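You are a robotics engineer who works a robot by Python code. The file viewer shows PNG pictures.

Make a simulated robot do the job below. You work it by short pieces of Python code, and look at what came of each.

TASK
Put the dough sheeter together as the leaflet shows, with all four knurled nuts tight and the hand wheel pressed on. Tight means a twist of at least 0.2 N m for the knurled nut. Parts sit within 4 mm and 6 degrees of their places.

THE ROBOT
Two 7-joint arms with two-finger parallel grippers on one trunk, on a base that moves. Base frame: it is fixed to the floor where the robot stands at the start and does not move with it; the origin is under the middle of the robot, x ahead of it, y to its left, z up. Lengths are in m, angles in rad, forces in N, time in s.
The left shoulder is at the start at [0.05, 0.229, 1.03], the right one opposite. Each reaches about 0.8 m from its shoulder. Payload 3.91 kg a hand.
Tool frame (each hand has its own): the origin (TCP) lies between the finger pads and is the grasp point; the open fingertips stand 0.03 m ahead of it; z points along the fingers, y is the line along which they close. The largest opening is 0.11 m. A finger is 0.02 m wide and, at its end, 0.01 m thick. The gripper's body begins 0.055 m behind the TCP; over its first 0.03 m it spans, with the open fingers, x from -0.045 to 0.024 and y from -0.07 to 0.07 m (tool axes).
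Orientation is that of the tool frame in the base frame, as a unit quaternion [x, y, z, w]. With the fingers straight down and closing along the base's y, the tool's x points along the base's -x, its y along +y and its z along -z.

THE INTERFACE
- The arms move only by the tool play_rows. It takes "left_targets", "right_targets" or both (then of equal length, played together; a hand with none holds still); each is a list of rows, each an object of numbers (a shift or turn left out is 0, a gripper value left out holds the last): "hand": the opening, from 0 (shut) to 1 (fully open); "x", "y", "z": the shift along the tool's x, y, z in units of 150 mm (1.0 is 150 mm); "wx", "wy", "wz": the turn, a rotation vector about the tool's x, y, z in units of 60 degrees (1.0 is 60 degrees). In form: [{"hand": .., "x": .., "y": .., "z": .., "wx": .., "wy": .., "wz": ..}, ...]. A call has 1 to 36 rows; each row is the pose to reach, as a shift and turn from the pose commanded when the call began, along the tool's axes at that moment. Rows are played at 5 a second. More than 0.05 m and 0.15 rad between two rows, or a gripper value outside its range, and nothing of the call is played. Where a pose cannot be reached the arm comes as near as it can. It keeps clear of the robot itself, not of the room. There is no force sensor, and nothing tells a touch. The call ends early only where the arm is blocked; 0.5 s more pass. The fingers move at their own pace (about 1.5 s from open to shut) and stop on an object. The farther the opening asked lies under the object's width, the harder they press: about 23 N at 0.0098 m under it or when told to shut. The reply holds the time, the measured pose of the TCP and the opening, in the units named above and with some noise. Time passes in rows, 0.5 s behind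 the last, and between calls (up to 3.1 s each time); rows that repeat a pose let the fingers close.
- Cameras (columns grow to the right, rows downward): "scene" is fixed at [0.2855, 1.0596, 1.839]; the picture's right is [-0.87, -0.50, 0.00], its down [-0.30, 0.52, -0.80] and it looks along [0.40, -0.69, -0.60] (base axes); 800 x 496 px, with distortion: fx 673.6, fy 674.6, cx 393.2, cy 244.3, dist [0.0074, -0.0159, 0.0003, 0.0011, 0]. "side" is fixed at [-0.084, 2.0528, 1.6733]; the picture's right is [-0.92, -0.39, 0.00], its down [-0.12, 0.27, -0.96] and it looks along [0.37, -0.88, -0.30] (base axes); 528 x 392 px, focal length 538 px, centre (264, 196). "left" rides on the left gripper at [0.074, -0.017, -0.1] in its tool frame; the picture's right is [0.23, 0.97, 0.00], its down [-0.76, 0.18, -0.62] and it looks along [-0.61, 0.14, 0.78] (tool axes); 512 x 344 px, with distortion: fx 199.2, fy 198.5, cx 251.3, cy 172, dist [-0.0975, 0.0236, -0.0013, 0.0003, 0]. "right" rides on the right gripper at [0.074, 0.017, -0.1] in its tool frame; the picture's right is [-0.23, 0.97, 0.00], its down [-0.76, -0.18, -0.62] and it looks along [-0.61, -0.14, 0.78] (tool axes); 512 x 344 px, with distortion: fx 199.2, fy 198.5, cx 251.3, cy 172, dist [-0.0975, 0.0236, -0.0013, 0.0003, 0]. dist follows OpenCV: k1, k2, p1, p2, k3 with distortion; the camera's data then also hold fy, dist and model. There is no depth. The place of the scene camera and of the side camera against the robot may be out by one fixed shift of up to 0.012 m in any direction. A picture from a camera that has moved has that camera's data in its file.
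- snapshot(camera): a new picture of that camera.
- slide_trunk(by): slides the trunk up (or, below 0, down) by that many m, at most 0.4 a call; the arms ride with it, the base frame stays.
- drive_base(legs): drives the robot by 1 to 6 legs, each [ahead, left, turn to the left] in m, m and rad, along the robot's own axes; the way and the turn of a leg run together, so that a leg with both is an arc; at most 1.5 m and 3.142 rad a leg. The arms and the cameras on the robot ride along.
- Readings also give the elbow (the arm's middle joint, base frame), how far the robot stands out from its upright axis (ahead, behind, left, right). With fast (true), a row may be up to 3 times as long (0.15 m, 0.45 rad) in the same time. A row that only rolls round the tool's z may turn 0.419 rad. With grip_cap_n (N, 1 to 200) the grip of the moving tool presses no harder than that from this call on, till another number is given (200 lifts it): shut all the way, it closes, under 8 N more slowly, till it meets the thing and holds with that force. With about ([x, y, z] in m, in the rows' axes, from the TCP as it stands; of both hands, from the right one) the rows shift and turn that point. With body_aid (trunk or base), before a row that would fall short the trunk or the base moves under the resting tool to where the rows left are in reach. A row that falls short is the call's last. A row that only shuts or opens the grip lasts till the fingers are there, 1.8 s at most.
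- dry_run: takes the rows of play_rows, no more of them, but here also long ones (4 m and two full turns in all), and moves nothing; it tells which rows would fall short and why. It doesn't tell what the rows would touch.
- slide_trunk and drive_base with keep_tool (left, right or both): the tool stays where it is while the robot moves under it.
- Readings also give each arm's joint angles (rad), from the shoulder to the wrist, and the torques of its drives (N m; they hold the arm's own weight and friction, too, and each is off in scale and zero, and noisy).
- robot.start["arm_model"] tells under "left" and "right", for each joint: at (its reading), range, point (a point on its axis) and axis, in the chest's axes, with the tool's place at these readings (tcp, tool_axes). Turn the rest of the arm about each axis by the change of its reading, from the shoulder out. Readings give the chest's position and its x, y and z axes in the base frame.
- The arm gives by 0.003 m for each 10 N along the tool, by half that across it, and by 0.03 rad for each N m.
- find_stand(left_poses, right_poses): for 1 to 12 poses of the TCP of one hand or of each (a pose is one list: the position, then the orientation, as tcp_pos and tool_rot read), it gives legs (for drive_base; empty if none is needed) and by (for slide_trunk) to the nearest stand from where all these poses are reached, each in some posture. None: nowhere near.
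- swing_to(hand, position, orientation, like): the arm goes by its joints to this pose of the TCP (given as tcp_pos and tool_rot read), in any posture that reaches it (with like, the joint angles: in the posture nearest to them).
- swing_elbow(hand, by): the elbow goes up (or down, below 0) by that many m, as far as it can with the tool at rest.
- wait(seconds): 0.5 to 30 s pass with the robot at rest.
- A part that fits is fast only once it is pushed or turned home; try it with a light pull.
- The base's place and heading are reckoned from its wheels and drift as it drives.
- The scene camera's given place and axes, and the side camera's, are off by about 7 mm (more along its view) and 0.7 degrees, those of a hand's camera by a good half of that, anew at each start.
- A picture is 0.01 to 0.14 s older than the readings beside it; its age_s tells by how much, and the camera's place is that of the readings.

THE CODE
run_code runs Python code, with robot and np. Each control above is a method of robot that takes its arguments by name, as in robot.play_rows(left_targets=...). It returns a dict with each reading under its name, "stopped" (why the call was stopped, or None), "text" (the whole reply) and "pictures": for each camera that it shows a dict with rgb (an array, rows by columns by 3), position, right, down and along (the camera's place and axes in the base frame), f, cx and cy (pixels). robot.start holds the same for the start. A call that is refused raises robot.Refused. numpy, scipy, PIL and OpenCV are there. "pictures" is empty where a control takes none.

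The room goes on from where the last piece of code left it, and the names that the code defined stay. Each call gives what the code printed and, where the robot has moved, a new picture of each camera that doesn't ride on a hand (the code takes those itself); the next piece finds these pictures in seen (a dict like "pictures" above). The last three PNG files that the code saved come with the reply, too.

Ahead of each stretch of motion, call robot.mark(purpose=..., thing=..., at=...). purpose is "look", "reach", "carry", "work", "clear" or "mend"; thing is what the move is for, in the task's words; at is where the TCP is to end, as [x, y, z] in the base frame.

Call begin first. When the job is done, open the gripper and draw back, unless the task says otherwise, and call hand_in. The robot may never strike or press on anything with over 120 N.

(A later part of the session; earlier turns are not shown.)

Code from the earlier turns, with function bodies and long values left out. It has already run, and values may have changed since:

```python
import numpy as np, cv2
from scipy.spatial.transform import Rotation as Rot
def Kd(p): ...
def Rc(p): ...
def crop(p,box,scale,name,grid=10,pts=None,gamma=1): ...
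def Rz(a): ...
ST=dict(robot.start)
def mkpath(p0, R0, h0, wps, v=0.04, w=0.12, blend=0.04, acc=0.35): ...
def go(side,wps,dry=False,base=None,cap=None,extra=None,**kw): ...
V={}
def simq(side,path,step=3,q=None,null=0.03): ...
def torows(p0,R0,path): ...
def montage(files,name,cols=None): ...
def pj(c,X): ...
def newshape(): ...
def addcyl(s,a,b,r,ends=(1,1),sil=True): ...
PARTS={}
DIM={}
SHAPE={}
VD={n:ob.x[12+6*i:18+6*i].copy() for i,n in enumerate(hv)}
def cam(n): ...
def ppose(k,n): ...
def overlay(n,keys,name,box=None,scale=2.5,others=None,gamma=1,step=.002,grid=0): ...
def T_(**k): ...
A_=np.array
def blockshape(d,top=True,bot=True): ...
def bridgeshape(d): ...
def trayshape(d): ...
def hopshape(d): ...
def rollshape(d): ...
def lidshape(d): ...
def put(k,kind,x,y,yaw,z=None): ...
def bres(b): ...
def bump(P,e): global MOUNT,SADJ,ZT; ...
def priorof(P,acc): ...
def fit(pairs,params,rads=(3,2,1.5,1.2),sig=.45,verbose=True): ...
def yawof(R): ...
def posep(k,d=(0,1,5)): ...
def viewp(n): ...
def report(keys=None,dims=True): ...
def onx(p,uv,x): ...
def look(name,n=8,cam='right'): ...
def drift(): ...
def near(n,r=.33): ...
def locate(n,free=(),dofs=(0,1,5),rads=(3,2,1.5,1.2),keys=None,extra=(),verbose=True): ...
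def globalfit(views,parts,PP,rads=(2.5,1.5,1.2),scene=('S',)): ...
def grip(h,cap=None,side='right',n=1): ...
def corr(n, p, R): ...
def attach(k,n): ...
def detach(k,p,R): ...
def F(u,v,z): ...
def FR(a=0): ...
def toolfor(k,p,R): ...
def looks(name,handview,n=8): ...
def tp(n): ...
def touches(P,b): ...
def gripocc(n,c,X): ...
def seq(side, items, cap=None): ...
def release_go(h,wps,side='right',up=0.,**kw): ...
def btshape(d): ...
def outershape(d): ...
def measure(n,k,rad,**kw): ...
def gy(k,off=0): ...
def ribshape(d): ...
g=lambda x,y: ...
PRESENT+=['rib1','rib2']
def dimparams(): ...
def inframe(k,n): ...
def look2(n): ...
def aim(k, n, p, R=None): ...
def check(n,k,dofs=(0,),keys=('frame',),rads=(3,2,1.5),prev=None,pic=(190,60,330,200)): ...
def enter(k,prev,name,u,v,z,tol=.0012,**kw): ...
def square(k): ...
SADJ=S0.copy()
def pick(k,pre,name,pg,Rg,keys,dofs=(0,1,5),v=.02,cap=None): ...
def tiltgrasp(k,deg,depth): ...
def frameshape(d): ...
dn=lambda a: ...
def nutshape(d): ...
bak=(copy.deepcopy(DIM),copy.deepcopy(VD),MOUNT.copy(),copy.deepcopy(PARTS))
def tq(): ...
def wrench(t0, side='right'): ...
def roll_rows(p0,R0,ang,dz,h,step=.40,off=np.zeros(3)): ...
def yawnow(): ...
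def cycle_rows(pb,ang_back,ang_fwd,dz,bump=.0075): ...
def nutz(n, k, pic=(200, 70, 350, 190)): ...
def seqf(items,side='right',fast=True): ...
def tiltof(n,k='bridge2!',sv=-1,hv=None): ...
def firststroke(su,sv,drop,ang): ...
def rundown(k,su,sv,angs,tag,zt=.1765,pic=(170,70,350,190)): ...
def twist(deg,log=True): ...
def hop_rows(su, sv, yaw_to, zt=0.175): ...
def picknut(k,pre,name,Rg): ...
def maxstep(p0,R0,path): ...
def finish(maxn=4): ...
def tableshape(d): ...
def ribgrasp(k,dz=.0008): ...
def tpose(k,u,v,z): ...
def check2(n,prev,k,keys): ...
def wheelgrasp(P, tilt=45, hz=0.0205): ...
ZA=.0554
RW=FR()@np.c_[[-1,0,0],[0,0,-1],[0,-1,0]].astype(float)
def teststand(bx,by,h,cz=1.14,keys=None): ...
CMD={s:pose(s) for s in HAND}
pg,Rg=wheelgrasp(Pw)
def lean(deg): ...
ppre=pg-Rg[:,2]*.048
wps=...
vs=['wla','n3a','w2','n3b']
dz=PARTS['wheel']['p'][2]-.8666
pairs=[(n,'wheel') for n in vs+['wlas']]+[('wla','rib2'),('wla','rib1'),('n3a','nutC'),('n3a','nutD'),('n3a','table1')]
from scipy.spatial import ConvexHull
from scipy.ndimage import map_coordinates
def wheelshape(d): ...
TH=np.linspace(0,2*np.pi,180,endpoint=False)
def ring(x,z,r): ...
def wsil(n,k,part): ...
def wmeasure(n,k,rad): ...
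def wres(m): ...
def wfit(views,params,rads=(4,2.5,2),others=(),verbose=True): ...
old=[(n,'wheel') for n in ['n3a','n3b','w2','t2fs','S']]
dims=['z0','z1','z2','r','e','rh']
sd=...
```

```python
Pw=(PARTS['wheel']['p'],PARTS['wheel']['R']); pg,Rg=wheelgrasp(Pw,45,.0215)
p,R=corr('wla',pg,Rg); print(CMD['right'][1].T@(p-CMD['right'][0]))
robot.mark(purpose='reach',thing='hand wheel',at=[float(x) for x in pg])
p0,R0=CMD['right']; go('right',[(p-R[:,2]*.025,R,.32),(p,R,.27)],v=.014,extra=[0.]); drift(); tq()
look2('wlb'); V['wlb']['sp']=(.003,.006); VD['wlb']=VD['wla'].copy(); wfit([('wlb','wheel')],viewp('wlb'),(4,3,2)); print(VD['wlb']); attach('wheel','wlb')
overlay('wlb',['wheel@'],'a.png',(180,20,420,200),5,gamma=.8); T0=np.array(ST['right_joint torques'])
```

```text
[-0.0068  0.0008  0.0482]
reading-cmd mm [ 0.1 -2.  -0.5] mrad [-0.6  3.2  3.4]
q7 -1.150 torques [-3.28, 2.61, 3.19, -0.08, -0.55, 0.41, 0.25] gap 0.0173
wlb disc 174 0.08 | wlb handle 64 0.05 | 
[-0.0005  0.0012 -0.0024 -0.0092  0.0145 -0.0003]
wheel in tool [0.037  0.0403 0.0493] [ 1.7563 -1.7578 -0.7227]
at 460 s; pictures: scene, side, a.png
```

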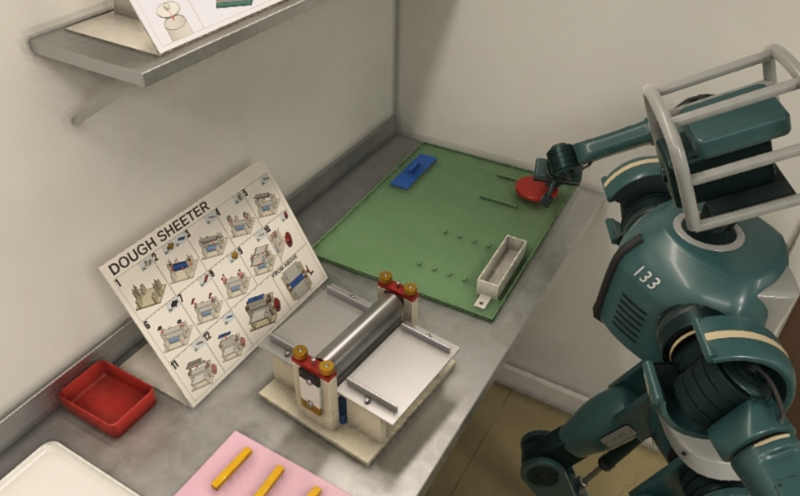

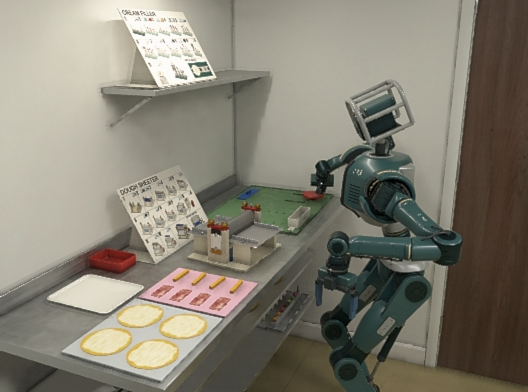

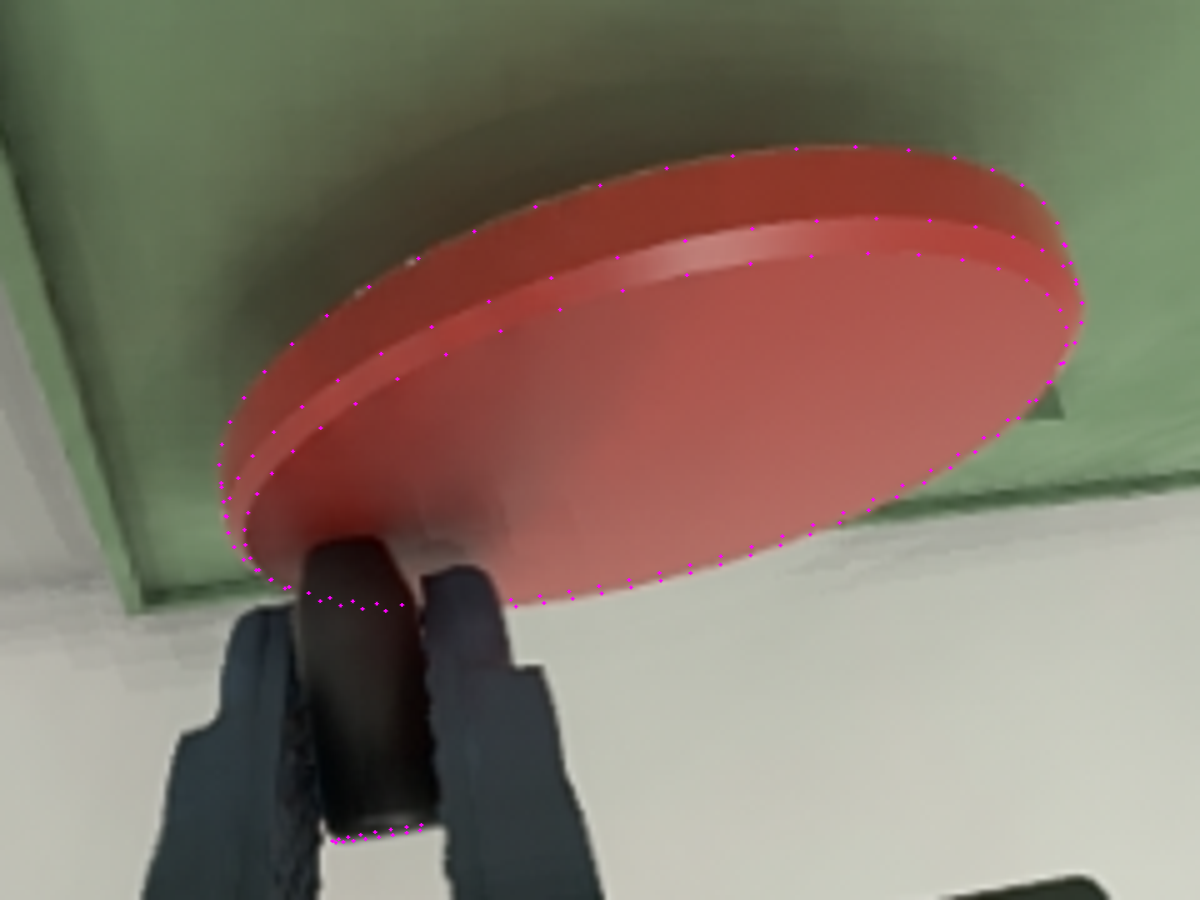

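```python
p0,R0=CMD['right']
def wpose(v,z=ZA,u=0.): return toolfor('wheel',F(u,v,z),RW)
pw,Rw=wpose(-.190,ZA+.006)
def slerp(Ra,Rb,s): return Ra@Rot.from_rotvec(s*Rot.from_matrix(Ra.T@Rb).as_rotvec()).as_matrix()
wps=[(p0+[0,.005,.045],slerp(R0,Rw,.06),0),(A_([.665,-.27,1.035]),slerp(R0,Rw,.45),0),(A_([.69,-.03,1.05]),slerp(R0,Rw,.75),0),(wpose(-.215,ZA+.05)[0],Rw,0),(pw,Rw,0,.4)]
path=mkpath(p0,R0,0,wps,v=.032,w=.1,blend=.07); t=robot.dry_run(right_targets=torows(p0,R0,path))['text']; print(t,len(path),maxstep(p0,R0,path)); simq('right',path,3)
d=DIM['wheel']; Xw=np.vstack([ring(0,d['z0'],d['r']),ring(0,0,.015)]); P=PARTS['wheel@']
for a in path[::2]:
    Y=(Xw@P['R'].T+P['p'])@a[1].T+a[0]; print(np.round(Y.min(0),3),np.round(Y.max(0),3))
```

```text
every row is in reach 27 (np.float64(0.03287423124517396), np.float64(0.09671415762429238))
[ 0.633 -0.406  0.935] e 0.0000 [ 1.26  2.23 -1.69  2.27 -2.43  1.4  -1.15] elb [ 0.34 -0.39  1.19]
[ 0.636 -0.389  0.975] e 0.0000 [ 1.21  2.28 -1.44  2.25 -2.08  1.4  -1.27] elb [ 0.33 -0.39  1.21]
[ 0.653 -0.317  1.013] e 0.0000 [ 1.21  2.19 -1.18  2.21 -1.67  1.54 -1.23] elb [ 0.36 -0.39  1.21]
[ 0.667 -0.244  1.034] e 0.0000 [ 1.18  2.07 -1.02  2.18 -1.38  1.57 -1.08] elb [ 0.39 -0.39  1.2 ]
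[ 0.676 -0.16   1.042] e 0.0000 [ 1.12  1.9  -0.89  2.2  -1.26  1.53 -0.83] elb [ 0.44 -0.39  1.19]
[ 0.685 -0.067  1.046] e 0.0000 [ 1.09  1.66 -0.79  2.22 -1.25  1.47 -0.54] elb [ 0.51 -0.37  1.16]
[0.682 0.017 1.023] e 0.0000 [ 1.03  1.51 -0.84  2.28 -1.33  1.19 -0.35] elb [ 0.54 -0.35  1.13]
[0.673 0.08  0.981] e 0.0000 [ 0.9   1.42 -0.95  2.31 -1.51  0.83 -0.22] elb [ 0.56 -0.34  1.11]
[0.674 0.103 0.949] e 0.0000 [ 0.86  1.31 -1.01  2.28 -1.68  0.8  -0.15] elb [ 0.58 -0.32  1.09]
[0.674 0.107 0.942] e 0.0000 [ 0.85  1.29 -1.02  2.27 -1.71  0.8  -0.14] elb [ 0.58 -0.32  1.08]
[ 0.619 -0.457  0.874] [ 0.729 -0.347  0.896]
[ 0.62  -0.448  0.9  ] [ 0.729 -0.339  0.928]
[ 0.627 -0.407  0.926] [ 0.736 -0.303  0.966]
[ 0.639 -0.347  0.951] [ 0.749 -0.25   1.002]
[ 0.649 -0.287  0.961] [ 0.758 -0.202  1.029]
[ 0.656 -0.228  0.967] [ 0.766 -0.153  1.047]
[ 0.663 -0.163  0.97 ] [ 0.772 -0.097  1.058]
[ 0.67  -0.093  0.973] [ 0.779 -0.039  1.068]
[ 0.673 -0.025  0.97 ] [0.783 0.021 1.071]
[0.67  0.041 0.953] [0.78  0.076 1.06 ]
[0.664 0.095 0.929] [0.773 0.122 1.038]
[0.662 0.122 0.905] [0.771 0.149 1.015]
[0.664 0.133 0.885] [0.772 0.161 0.995]
[0.664 0.137 0.878] [0.773 0.165 0.988]
at 460 s; pictures: scene, side
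```

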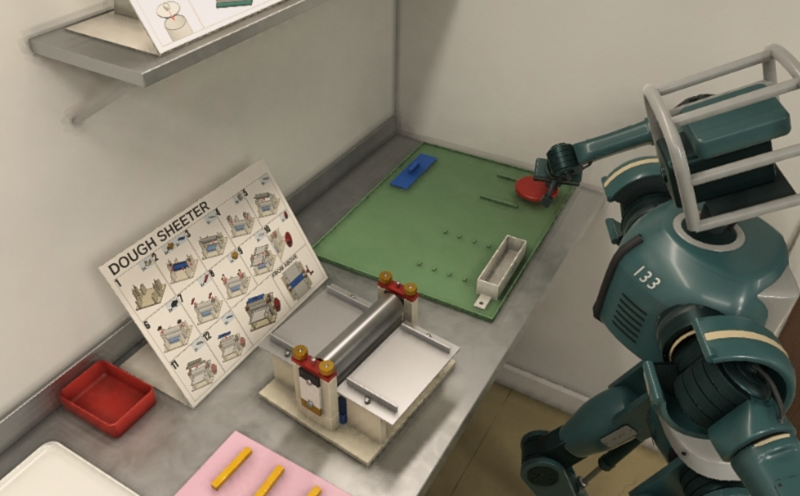

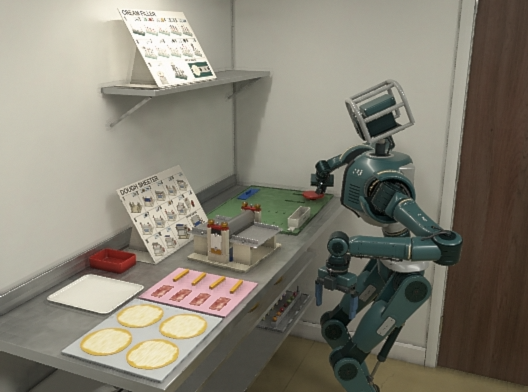

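```python
robot.mark(purpose='carry',thing='hand wheel',at=[float(x) for x in pw])
r=go('right',wps,v=.032,w=.1,blend=.07); drift(); tq(); print(ST['right_joint angles'])
look2('wlc'); V['wlc']['sp']=(.004,.008); looks('wlcs','wlc',32)
overlay('wlc',PRESENT,'a.png',scale=2.4,gamma=.9); crop(cam('wlcs'),(370,260,480,350),10,'b.png',grid=0,gamma=.8)
```

```text
reading-cmd mm [ 2.7  0.4 -2. ] mrad [-7.   4.3 -0.8]
q7 -0.133 torques [9.21, 2.18, 4.34, 1.63, -0.02, -1.27, 0.12] gap 0.0173
[1.206, 1.319, -1.426, 2.26, -1.674, 0.695, -0.133]
at 466 s; pictures: scene, side, a.png, b.png
```

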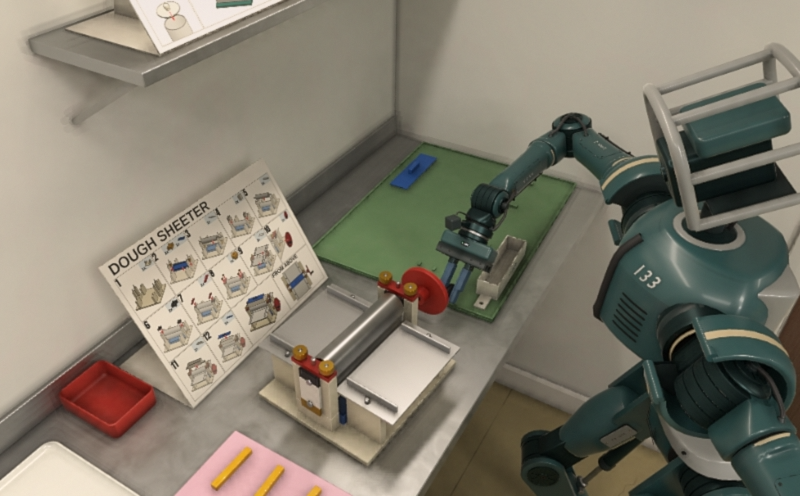

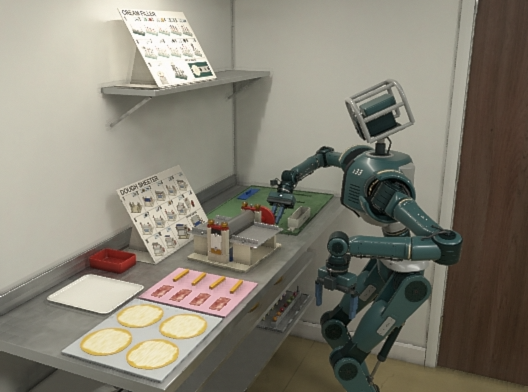

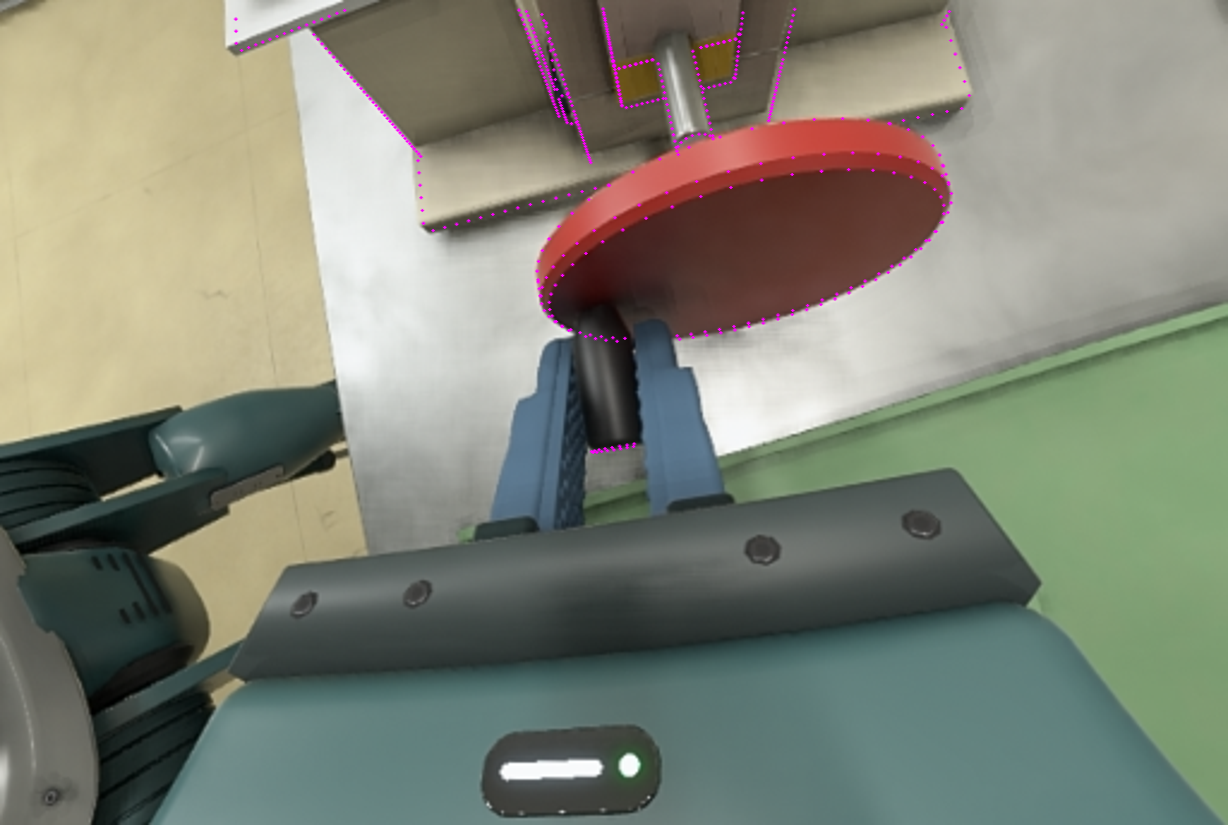

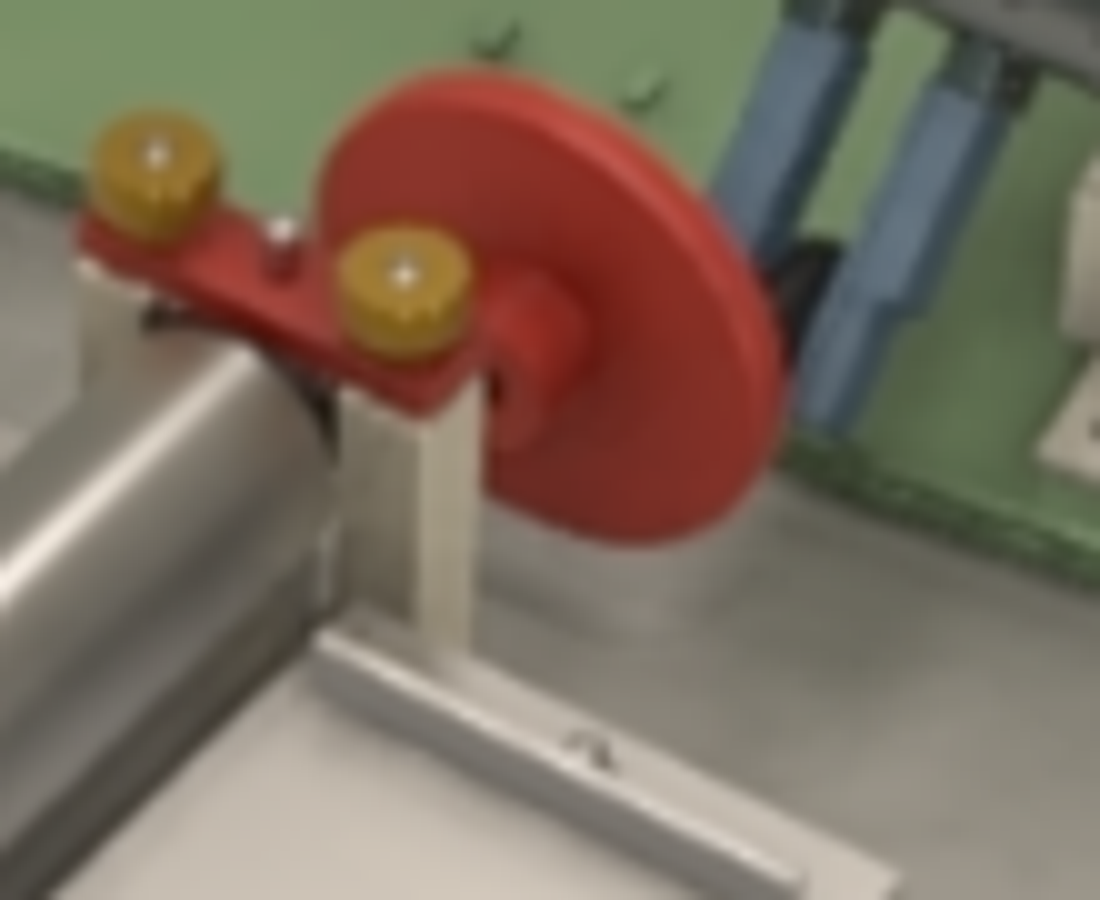

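```python
SHAPE['shaft']=lambda d:(lambda s:(addcyl(s,(0,.032,0),(0,.001,0),d['r'],(0,1)),s)[1])(newshape()); DIM['shaft']=dict(r=.00595)
PARTS['shaft']=dict(kind='shaft',p=F(-.0004,-.1712,.055),R=FR())
sv=['n1n','n1o','t1d','t1f','n2c','n2d','n2h','n2f2']
for n in sv:
    V[n]['parts']=[k for k in V[n]['parts']]
    fit([(n,'frame')],viewp(n),(2,1.5),verbose=False)
keep=PARTS['roll1!']['p'].copy(); PARTS['roll1!']['p']=keep+FR()@A_([0,.05,0])   # hide the old shaft from the occlusion test
acc,sd=fit([(n,'shaft') for n in sv],posep('shaft',(0,1,2))+[('dim',('shaft',),'r')],(2.5,2,1.5)); inframe('shaft','n1n'); print(sd,DIM['shaft'])
VD['wlc']=A_([.001,.002,-.002,-.006,.005,0])
wfit([('wlc','wheel@'),('wlcs','wheel@')],viewp('wlc')+posep('wheel@',(0,1,2,3,4,5)),(5,3,2,1.5),others=[('wlc',k) for k in ['frame','table2!']]); print(VD['wlc'])
def winfo(n,k='wheel@'):
    p,R=ppose(k,n); e=FR().T@(p-F(0,0,0)); w=np.degrees(FR().T@Rot.from_matrix(R@RW.T).as_rotvec()); print('hub face',np.round(e*1000,2),'tilt about u,v,z',np.round(w,2),'in tool',PARTS[k]['p']); return e
winfo('wlc')
overlay('wlc',['frame','shaft','wheel@','table2!','brass2!'],'a.png',(150,0,420,160),4.5,gamma=.9,others=PRESENT); overlay('wlcs',['wheel@','frame','nutB!'],'b.png',(370,260,480,350),10,others=PRESENT,step=.004)
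```

```text
n1n shaft:37/0.37 VD [ 0.001  -0.0018 -0.001  -0.0007 -0.0004  0.0099]
n1o shaft:25/0.33 VD [ 0.0009 -0.0004 -0.0015  0.0046  0.0038  0.0194]
t1d shaft:30/0.65 VD [ 0.0016 -0.0005 -0.0026  0.0025 -0.     -0.0008]
t1f shaft:37/0.55 VD [ 0.0009 -0.0015 -0.0006  0.0049  0.0005 -0.0033]
n2c shaft:34/0.41 VD [ 0.0002 -0.0027 -0.0005 -0.0043  0.0027 -0.0018]
n2d shaft:37/0.47 VD [ 0.     -0.0021 -0.0011 -0.0059  0.0005 -0.0034]
n2h shaft:40/0.12 VD [ 0.0008 -0.0009 -0.0004 -0.0001  0.0028  0.0045]
n2f2 shaft:37/0.25 VD [ 0.001  -0.0017 -0.0003 -0.0011 -0.0028  0.0016]
shaft in frame mm [   0.04 -171.86   56.21] yaw,pitch,roll deg [ 0.  0. -0.]
[0.0001 0.0002 0.0002 0.0001] {'r': np.float64(0.004954622250348988)}
wlc disc 106 0.22 | wlc handle 63 0.10 | wlcs disc 143 0.13 | wlcs handle 33 0.04 | wlc frame 122 0.33 | wlc table2! 15 0.39 | 
[ 0.0013 -0.0021 -0.0013 -0.0067  0.0108  0.0015]
hub face [   1.54 -191.83   58.39] tilt about u,v,z [-1.12 -2.04 -0.13] in tool [0.0365 0.0405 0.0499]
at 466 s; pictures: a.png, b.png
```

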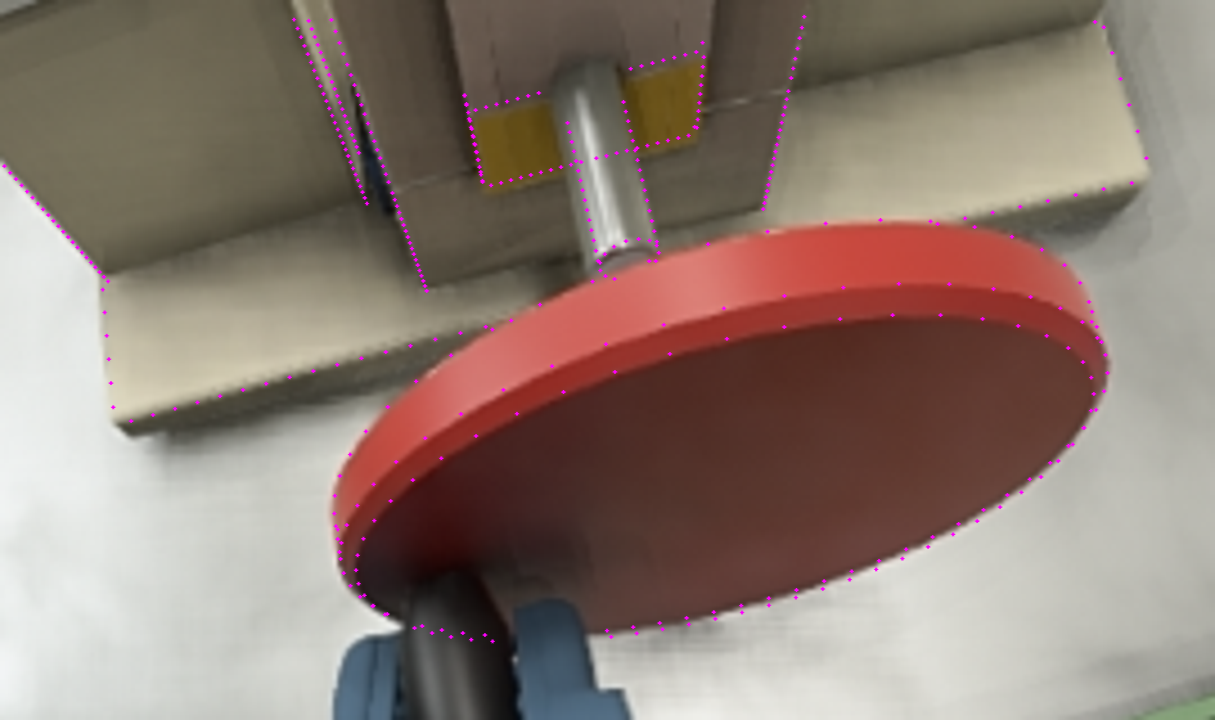

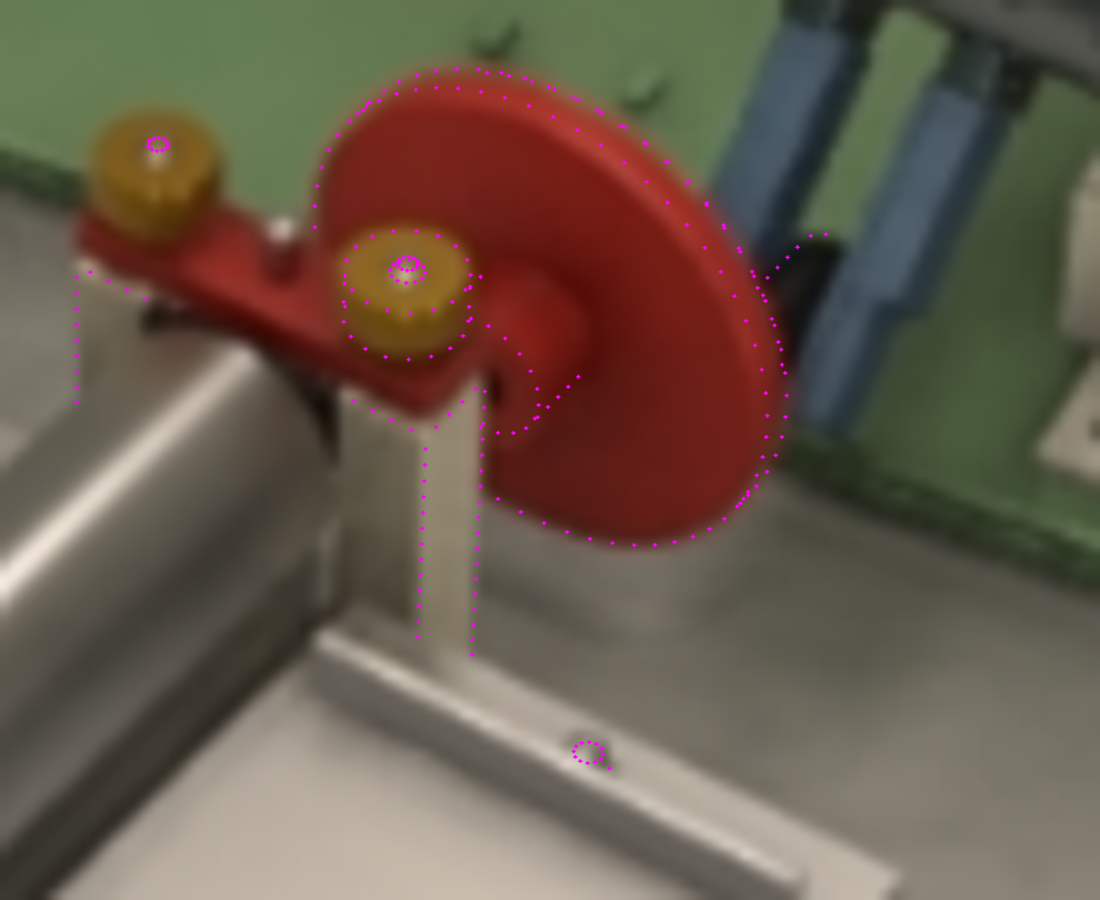

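```python
SADJ0=SADJ.copy()
for k in ['bridge1!','bridge2!']: print(np.round(FR().T@(PARTS[k]['p']-F(0,0,0))*1000,1))
PARTS['bridge2!']['p']=F(-.0002,-.1188,.1285); PARTS['bridge2!']['R']=FR()
ks=['frame','nutA!','nutB!','nutC!','nutD!','table1!','table2!']
fit([('wlcs',k) for k in ks],[('scene',None,0)][:0]+[('scene',i) for i in range(3,6)],(2,1.5,1.2)); print(SADJ-SADJ0)
DIM['shaft']['r']=.006; PARTS['shaft']['p']=F(0,-.1718,.0552)
fs=[]
for i,n in enumerate(['n1n','n1o','t1f','n2d','n2h','wlc']):
    c=cam(n); u_=pj(c,F(0,-.158,.055)[None])[0].astype(int); overlay(n,['shaft'],'/tmp/c/m%d.bmp'%i,(u_[0]-24,u_[1]-20,u_[0]+24,u_[1]+20),9,gamma=.7,others=['frame']); fs.append('/tmp/c/m%d.bmp'%i)
montage(fs,'c.png',3)
wfit([('wlc','wheel@'),('wlcs','wheel@')],viewp('wlc')+posep('wheel@',(0,1,2,3,4,5)),(2,1.5),others=[('wlc',k) for k in ['frame','table2!']]); print(VD['wlc']); winfo('wlc')
```

```text
[  1.  117.5 129.8]
[  -0.2 -119.2  128.6]
wlcs frame:396/0.30 nutA!:46/0.43 nutB!:45/0.23 nutC!:50/0.35 nutD!:48/0.26 table1!:185/0.19 table2!:247/0.15 VD None
[ 0.      0.      0.      0.0013 -0.001  -0.0015]
wlc disc 106 0.21 | wlc handle 64 0.11 | wlcs disc 143 0.14 | wlcs handle 33 0.04 | wlc frame 120 0.28 | wlc table2! 15 2.07 | 
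[ 0.001  -0.0019 -0.0027 -0.0042  0.0059  0.001 ]
hub face [   1.32 -191.68   57.29] tilt about u,v,z [-0.99 -2.13 -0.18] in tool [0.0365 0.0406 0.05  ]
at 466 s; pictures: c.png
```

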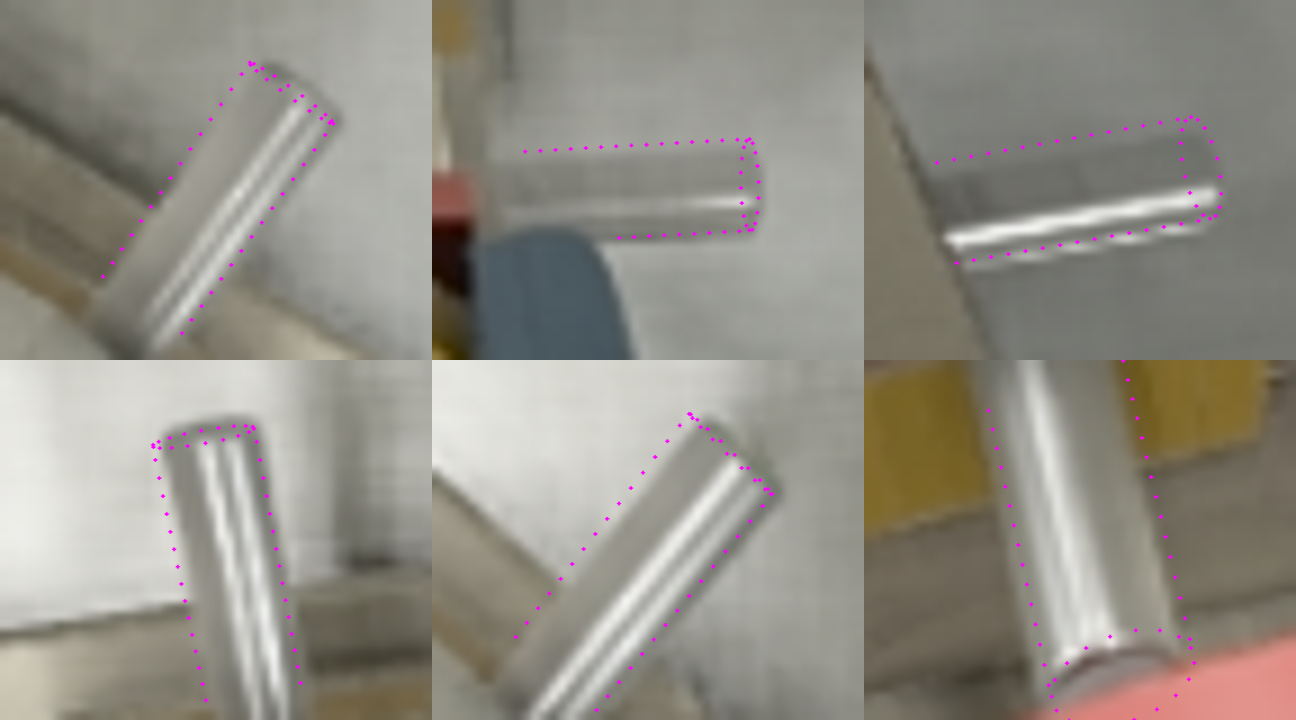

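```python
PARTS['shaft']['p']=F(-.0009,-.1722,.0552)
acc,sd=fit([(n,'shaft') for n in sv+['wlc']],posep('shaft',(0,1,2)),(1.,1.,.8)); es,_=inframe('shaft','n1n'); print(sd)
wfit([('wlc','wheel@'),('wlcs','wheel@')],viewp('wlc')+posep('wheel@',(0,1,2,3,4,5)),(2,1.5),others=[('wlc',k) for k in ['frame','shaft']]); print(VD['wlc']); winfo('wlc')
fs=[]
for i,n in enumerate(['n1n','n1o','t1f','n2d','n2h','wlc']):
    c=cam(n); u_=pj(c,F(0,-.158,.055)[None])[0].astype(int); overlay(n,['shaft'],'/tmp/c/m%d.bmp'%i,(u_[0]-24,u_[1]-20,u_[0]+24,u_[1]+20),9,gamma=.7,others=['frame']); fs.append('/tmp/c/m%d.bmp'%i)
montage(fs,'c.png',3)
DIM['wheel']['rb']=.0155
overlay('wlcs',['wheel@','frame','nutB!'],'b.png',(395,275,450,320),20,others=PRESENT,step=.004,gamma=.7)
```

```text
n1n shaft:29/0.39 VD [ 0.001  -0.0018 -0.001  -0.0007 -0.0004  0.0099]
n1o shaft:32/0.16 VD [ 0.0009 -0.0004 -0.0015  0.0046  0.0038  0.0194]
t1d shaft:24/0.52 VD [ 0.0016 -0.0005 -0.0026  0.0025 -0.     -0.0008]
t1f shaft:33/0.48 VD [ 0.0009 -0.0015 -0.0006  0.0049  0.0005 -0.0033]
n2c shaft:31/0.22 VD [ 0.0002 -0.0027 -0.0005 -0.0043  0.0027 -0.0018]
n2d shaft:34/0.27 VD [ 0.     -0.0021 -0.0011 -0.0059  0.0005 -0.0034]
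n2h shaft:33/0.06 VD [ 0.0008 -0.0009 -0.0004 -0.0001  0.0028  0.0045]
n2f2 shaft:32/0.17 VD [ 0.001  -0.0017 -0.0003 -0.0011 -0.0028  0.0016]
wlc shaft:46/0.18 VD [ 0.001  -0.0019 -0.0027 -0.0042  0.0059  0.001 ]
shaft in frame mm [  -1.23 -172.86   55.33] yaw,pitch,roll deg [ 0.  0. -0.]
[0.0001 0.0002 0.0002]
wlc disc 106 0.22 | wlc handle 64 0.08 | wlcs disc 143 0.14 | wlcs handle 34 0.06 | wlc frame 122 0.26 | wlc shaft 50 0.14 | 
[ 0.0011 -0.0019 -0.0029 -0.0056  0.0039  0.0021]
hub face [   1.36 -191.57   57.32] tilt about u,v,z [-0.97 -2.17 -0.1 ] in tool [0.0366 0.0405 0.0499]
at 466 s; pictures: c.png, b.png
```

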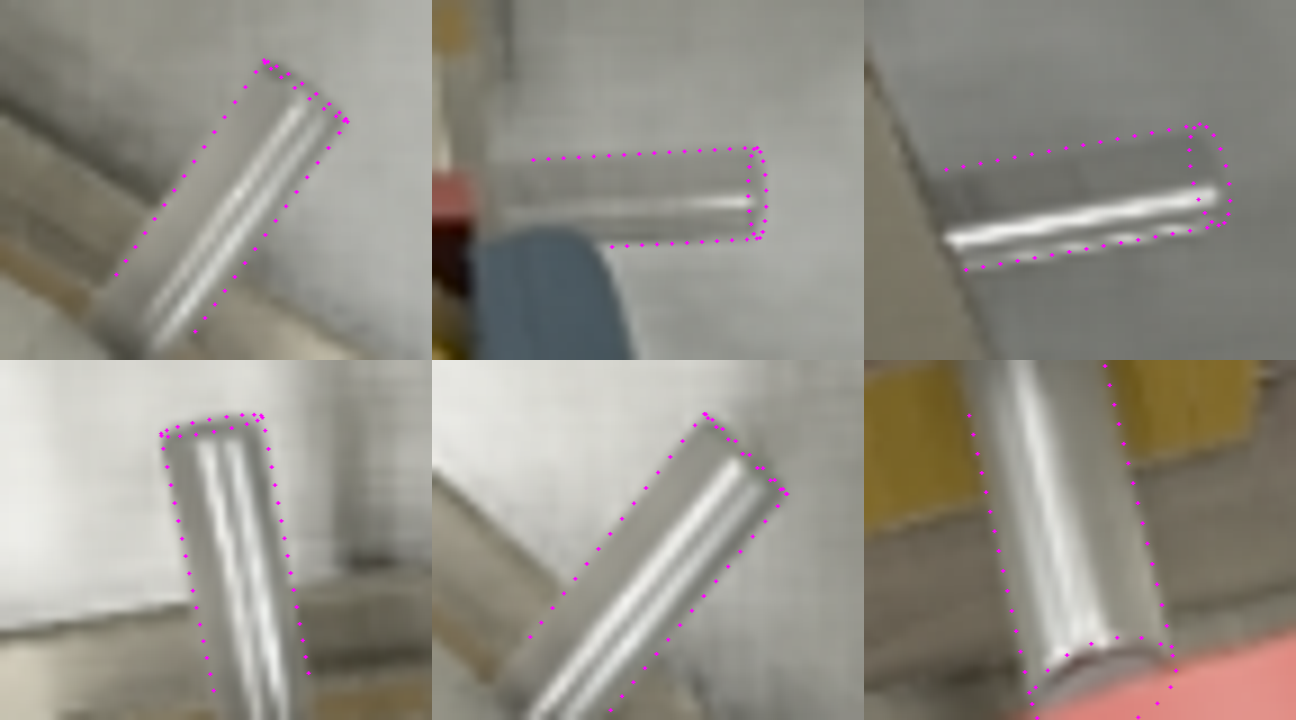

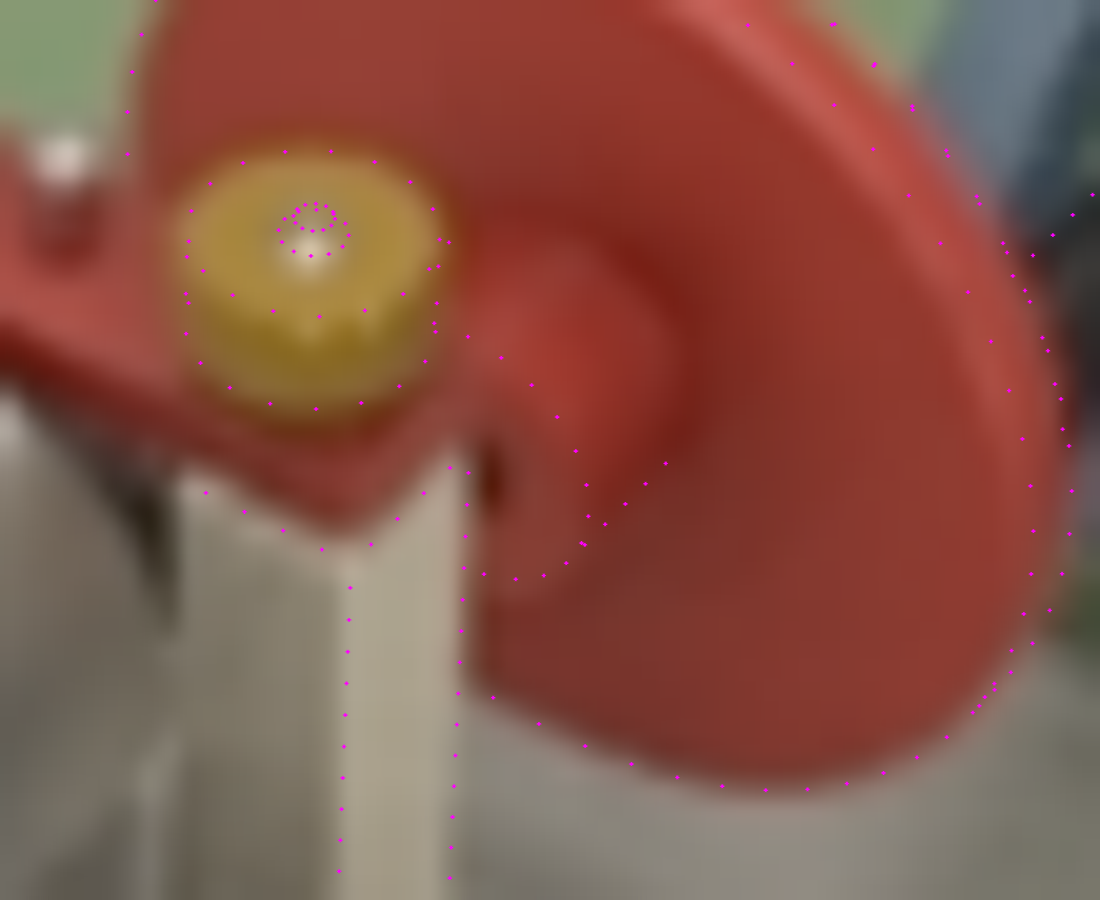

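```python
PARTS['roll1!']['p']=keep+FR()@A_([-.0004,-.0015,0])
def Rwant(n,k='wheel@'):
    p,R=ppose(k,n); a=R[:,2]; b=FR()@Rz(np.radians(-.4))@A_([0,-1,0]); w=np.cross(a,b); return Rot.from_rotvec(w).as_matrix()@R
US_,ZS_=-.0012,.0553
pa,Ra_=aim('wheel@','wlc',F(US_,-.1785,ZS_),Rwant('wlc'))
robot.mark(purpose='carry',thing='hand wheel',at=[float(x) for x in pa])
go('right',[(pa-FR()[:,1]*.005,Ra_),(pa,Ra_)],v=.005,blend=.003); drift(); tq(); T0=np.array(ST['right_joint torques'])
def wcheck(n,prev,k='wheel@',rads=(3,2,1.5)):
    look2(n); V[n]['sp']=(.004,.008); looks(n+'s',n,24); VD[n]=VD[prev].copy()
    wfit([(n,k),(n+'s',k)],viewp(n)+posep(k,(0,1,2,3,4,5)),rads,others=[(n,'frame')]); print(VD[n]); return winfo(n,k)
wcheck('wld','wlc'); overlay('wld',['frame','wheel@','brass2!'],'a.png',(150,0,420,160),4.5,gamma=.9,others=PRESENT)
```

```text
reading-cmd mm [ 2.1 -0.9 -1. ] mrad [-4.2  3.4  4.8]
q7 -0.080 torques [10.44, 1.86, 4.45, 1.58, -0.11, -1.23, 0.17] gap 0.0173
wld disc 107 0.20 | wld handle 63 0.11 | wlds disc 127 0.12 | wlds handle 35 0.05 | wld frame 132 0.32 | 
[ 0.0006 -0.002  -0.0024 -0.0003  0.0027  0.0068]
hub face [  -1.97 -178.55   56.09] tilt about u,v,z [ 0.21 -1.53 -0.18] in tool [0.0365 0.0405 0.0498]
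at 468 s; pictures: scene, side, a.png
```

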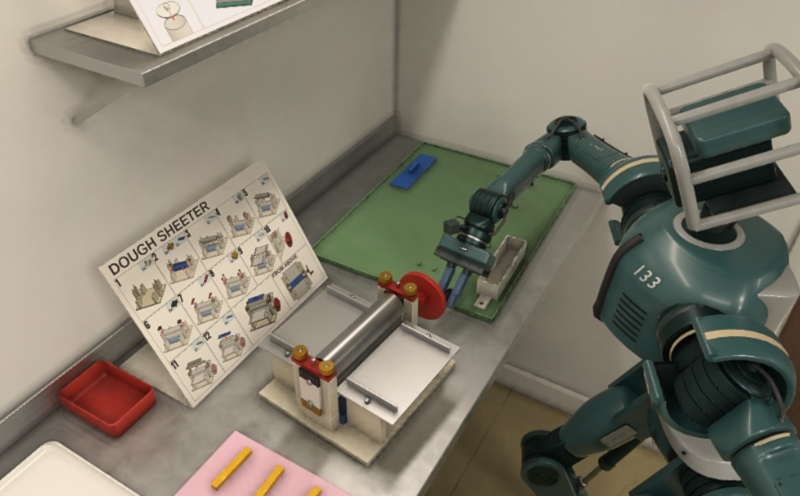

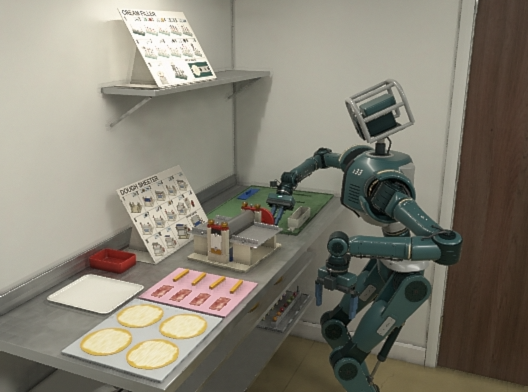

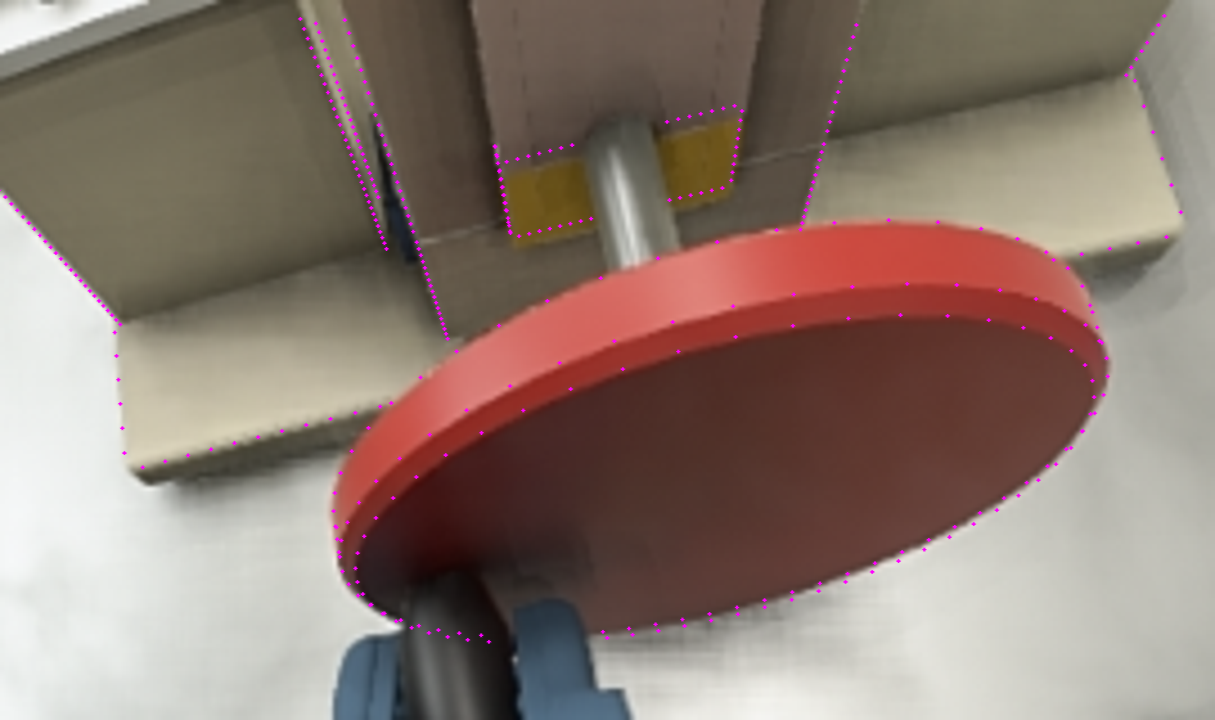

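```python
robot.mark(purpose='work',thing='hand wheel',at=[float(x) for x in wpose(-.151)[0]])
pa,Ra_=aim('wheel@','wld',F(US_,-.176,ZS_)); AX=FR()@Rz(np.radians(-.4))@A_([0,1.,0])
go('right',[(pa,Ra_),(pa+AX*.008,Ra_)],v=.003,blend=.001); drift(); tq(); wrench(T0)
wcheck('wle','wld'); overlay('wle',['frame','wheel@','brass2!'],'a.png',(150,0,420,160),4.5,gamma=.9,others=PRESENT)
```

```text
reading-cmd mm [ 1.3  0.9 -1.4] mrad [-4.9  5.3  4. ]
q7 -0.038 torques [10.17, 1.19, 4.93, 1.46, -0.02, -1.23, 0.13] gap 0.0173
wrench [-0.9 -1.1 -0.5] [ 0.18 -0.21 -0.25]
wle disc 100 0.18 | wle handle 63 0.09 | wles disc 115 0.14 | wles handle 34 0.06 | wle frame 138 0.27 | 
[-0.0001 -0.0015 -0.0028 -0.008   0.0025  0.0055]
hub face [  -1.82 -167.71   54.44] tilt about u,v,z [-0.28 -2.55 -0.23] in tool [0.0365 0.0405 0.0498]
at 469 s; pictures: scene, side, a.png
```

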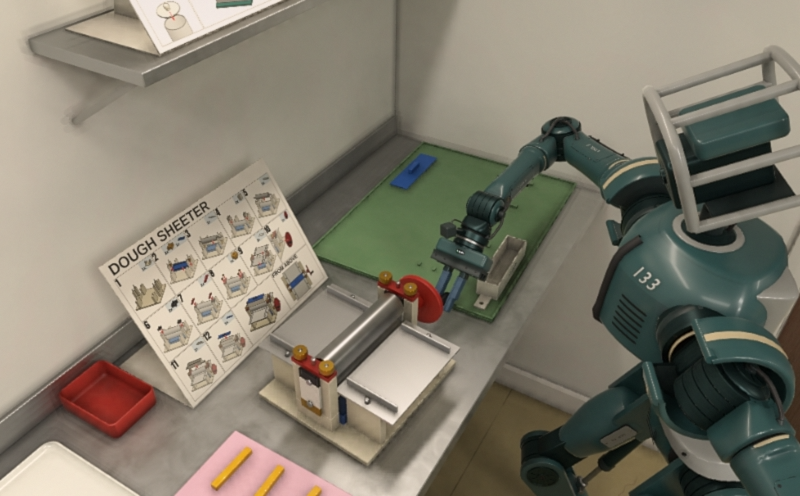

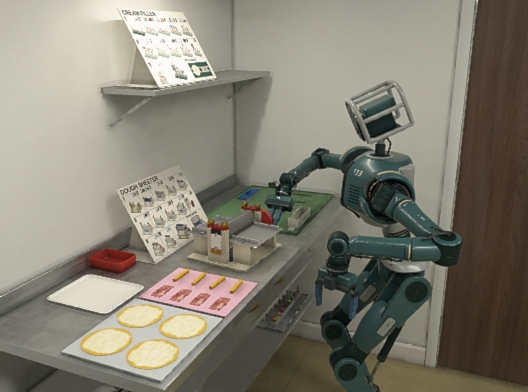

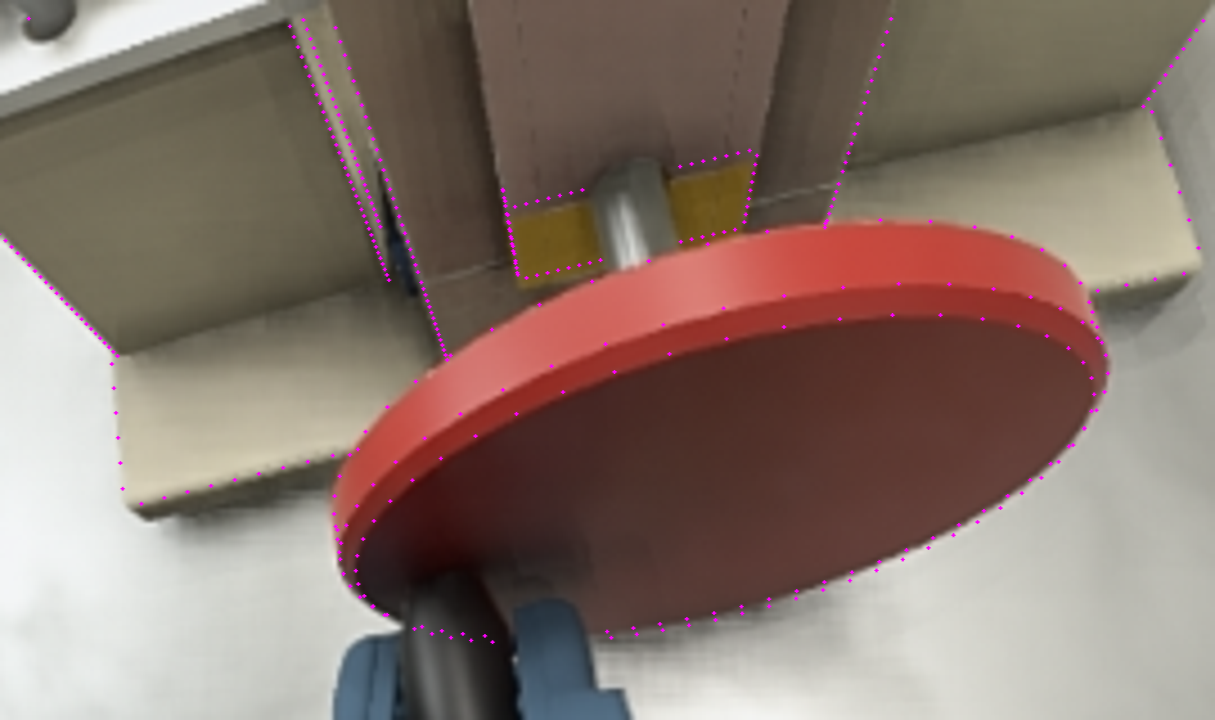

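```python
def framemoved(n):
    P0=(PARTS['frame']['p'].copy(),PARTS['frame']['R'].copy())
    fit([(n,'frame')],posep('frame'),(2,1.5,1.2),verbose=False); d=PARTS['frame']['p']-P0[0]; a=np.degrees(Rot.from_matrix(PARTS['frame']['R']@P0[1].T).as_rotvec()[2])
    PARTS['frame']['p'],PARTS['frame']['R']=P0; print('frame shift mm',np.round(d*1000,2),'deg %.2f'%a)
def leftend(ns,name='c.png'):
    fs=[]
    for i,n in enumerate(ns):
        crop(cam(n),(298,378,330,420),12,'/tmp/c/m%d.bmp'%i,grid=0,gamma=.8); fs.append('/tmp/c/m%d.bmp'%i)
    montage(fs,name)
p,R=CMD['right']; go('right',[(p+AX*.007+FR()@A_([.0004,0,.0005]),R)],v=.003); drift(); tq(); w=wrench(T0)
wcheck('wlf','wle'); framemoved('wlds'); framemoved('wlfs'); leftend(['wlds','wlfs'])
```

```text
reading-cmd mm [ 0.7 -1.1 -2.4] mrad [-4.9  5.3  4. ]
q7 -0.012 torques [11.72, 1.03, 4.89, 2.38, -0.12, -1.17, 0.2] gap 0.0173
wrench [ 1.9 -0.8 -2.4] [0.45 0.2  0.27]
wlf disc 83 0.16 | wlf handle 63 0.07 | wlfs disc 106 0.11 | wlfs handle 35 0.04 | wlf frame 143 0.36 | 
[-0.0003 -0.0018 -0.0031 -0.0049  0.0027  0.0052]
hub face [  -1.45 -161.     54.49] tilt about u,v,z [-0.25 -1.78 -0.2 ] in tool [0.0363 0.0406 0.05  ]
frame shift mm [-0.12  0.09  0.  ] deg -0.07
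frame shift mm [-0.09  0.08  0.  ] deg -0.06
at 470 s; pictures: scene, side, c.png
```

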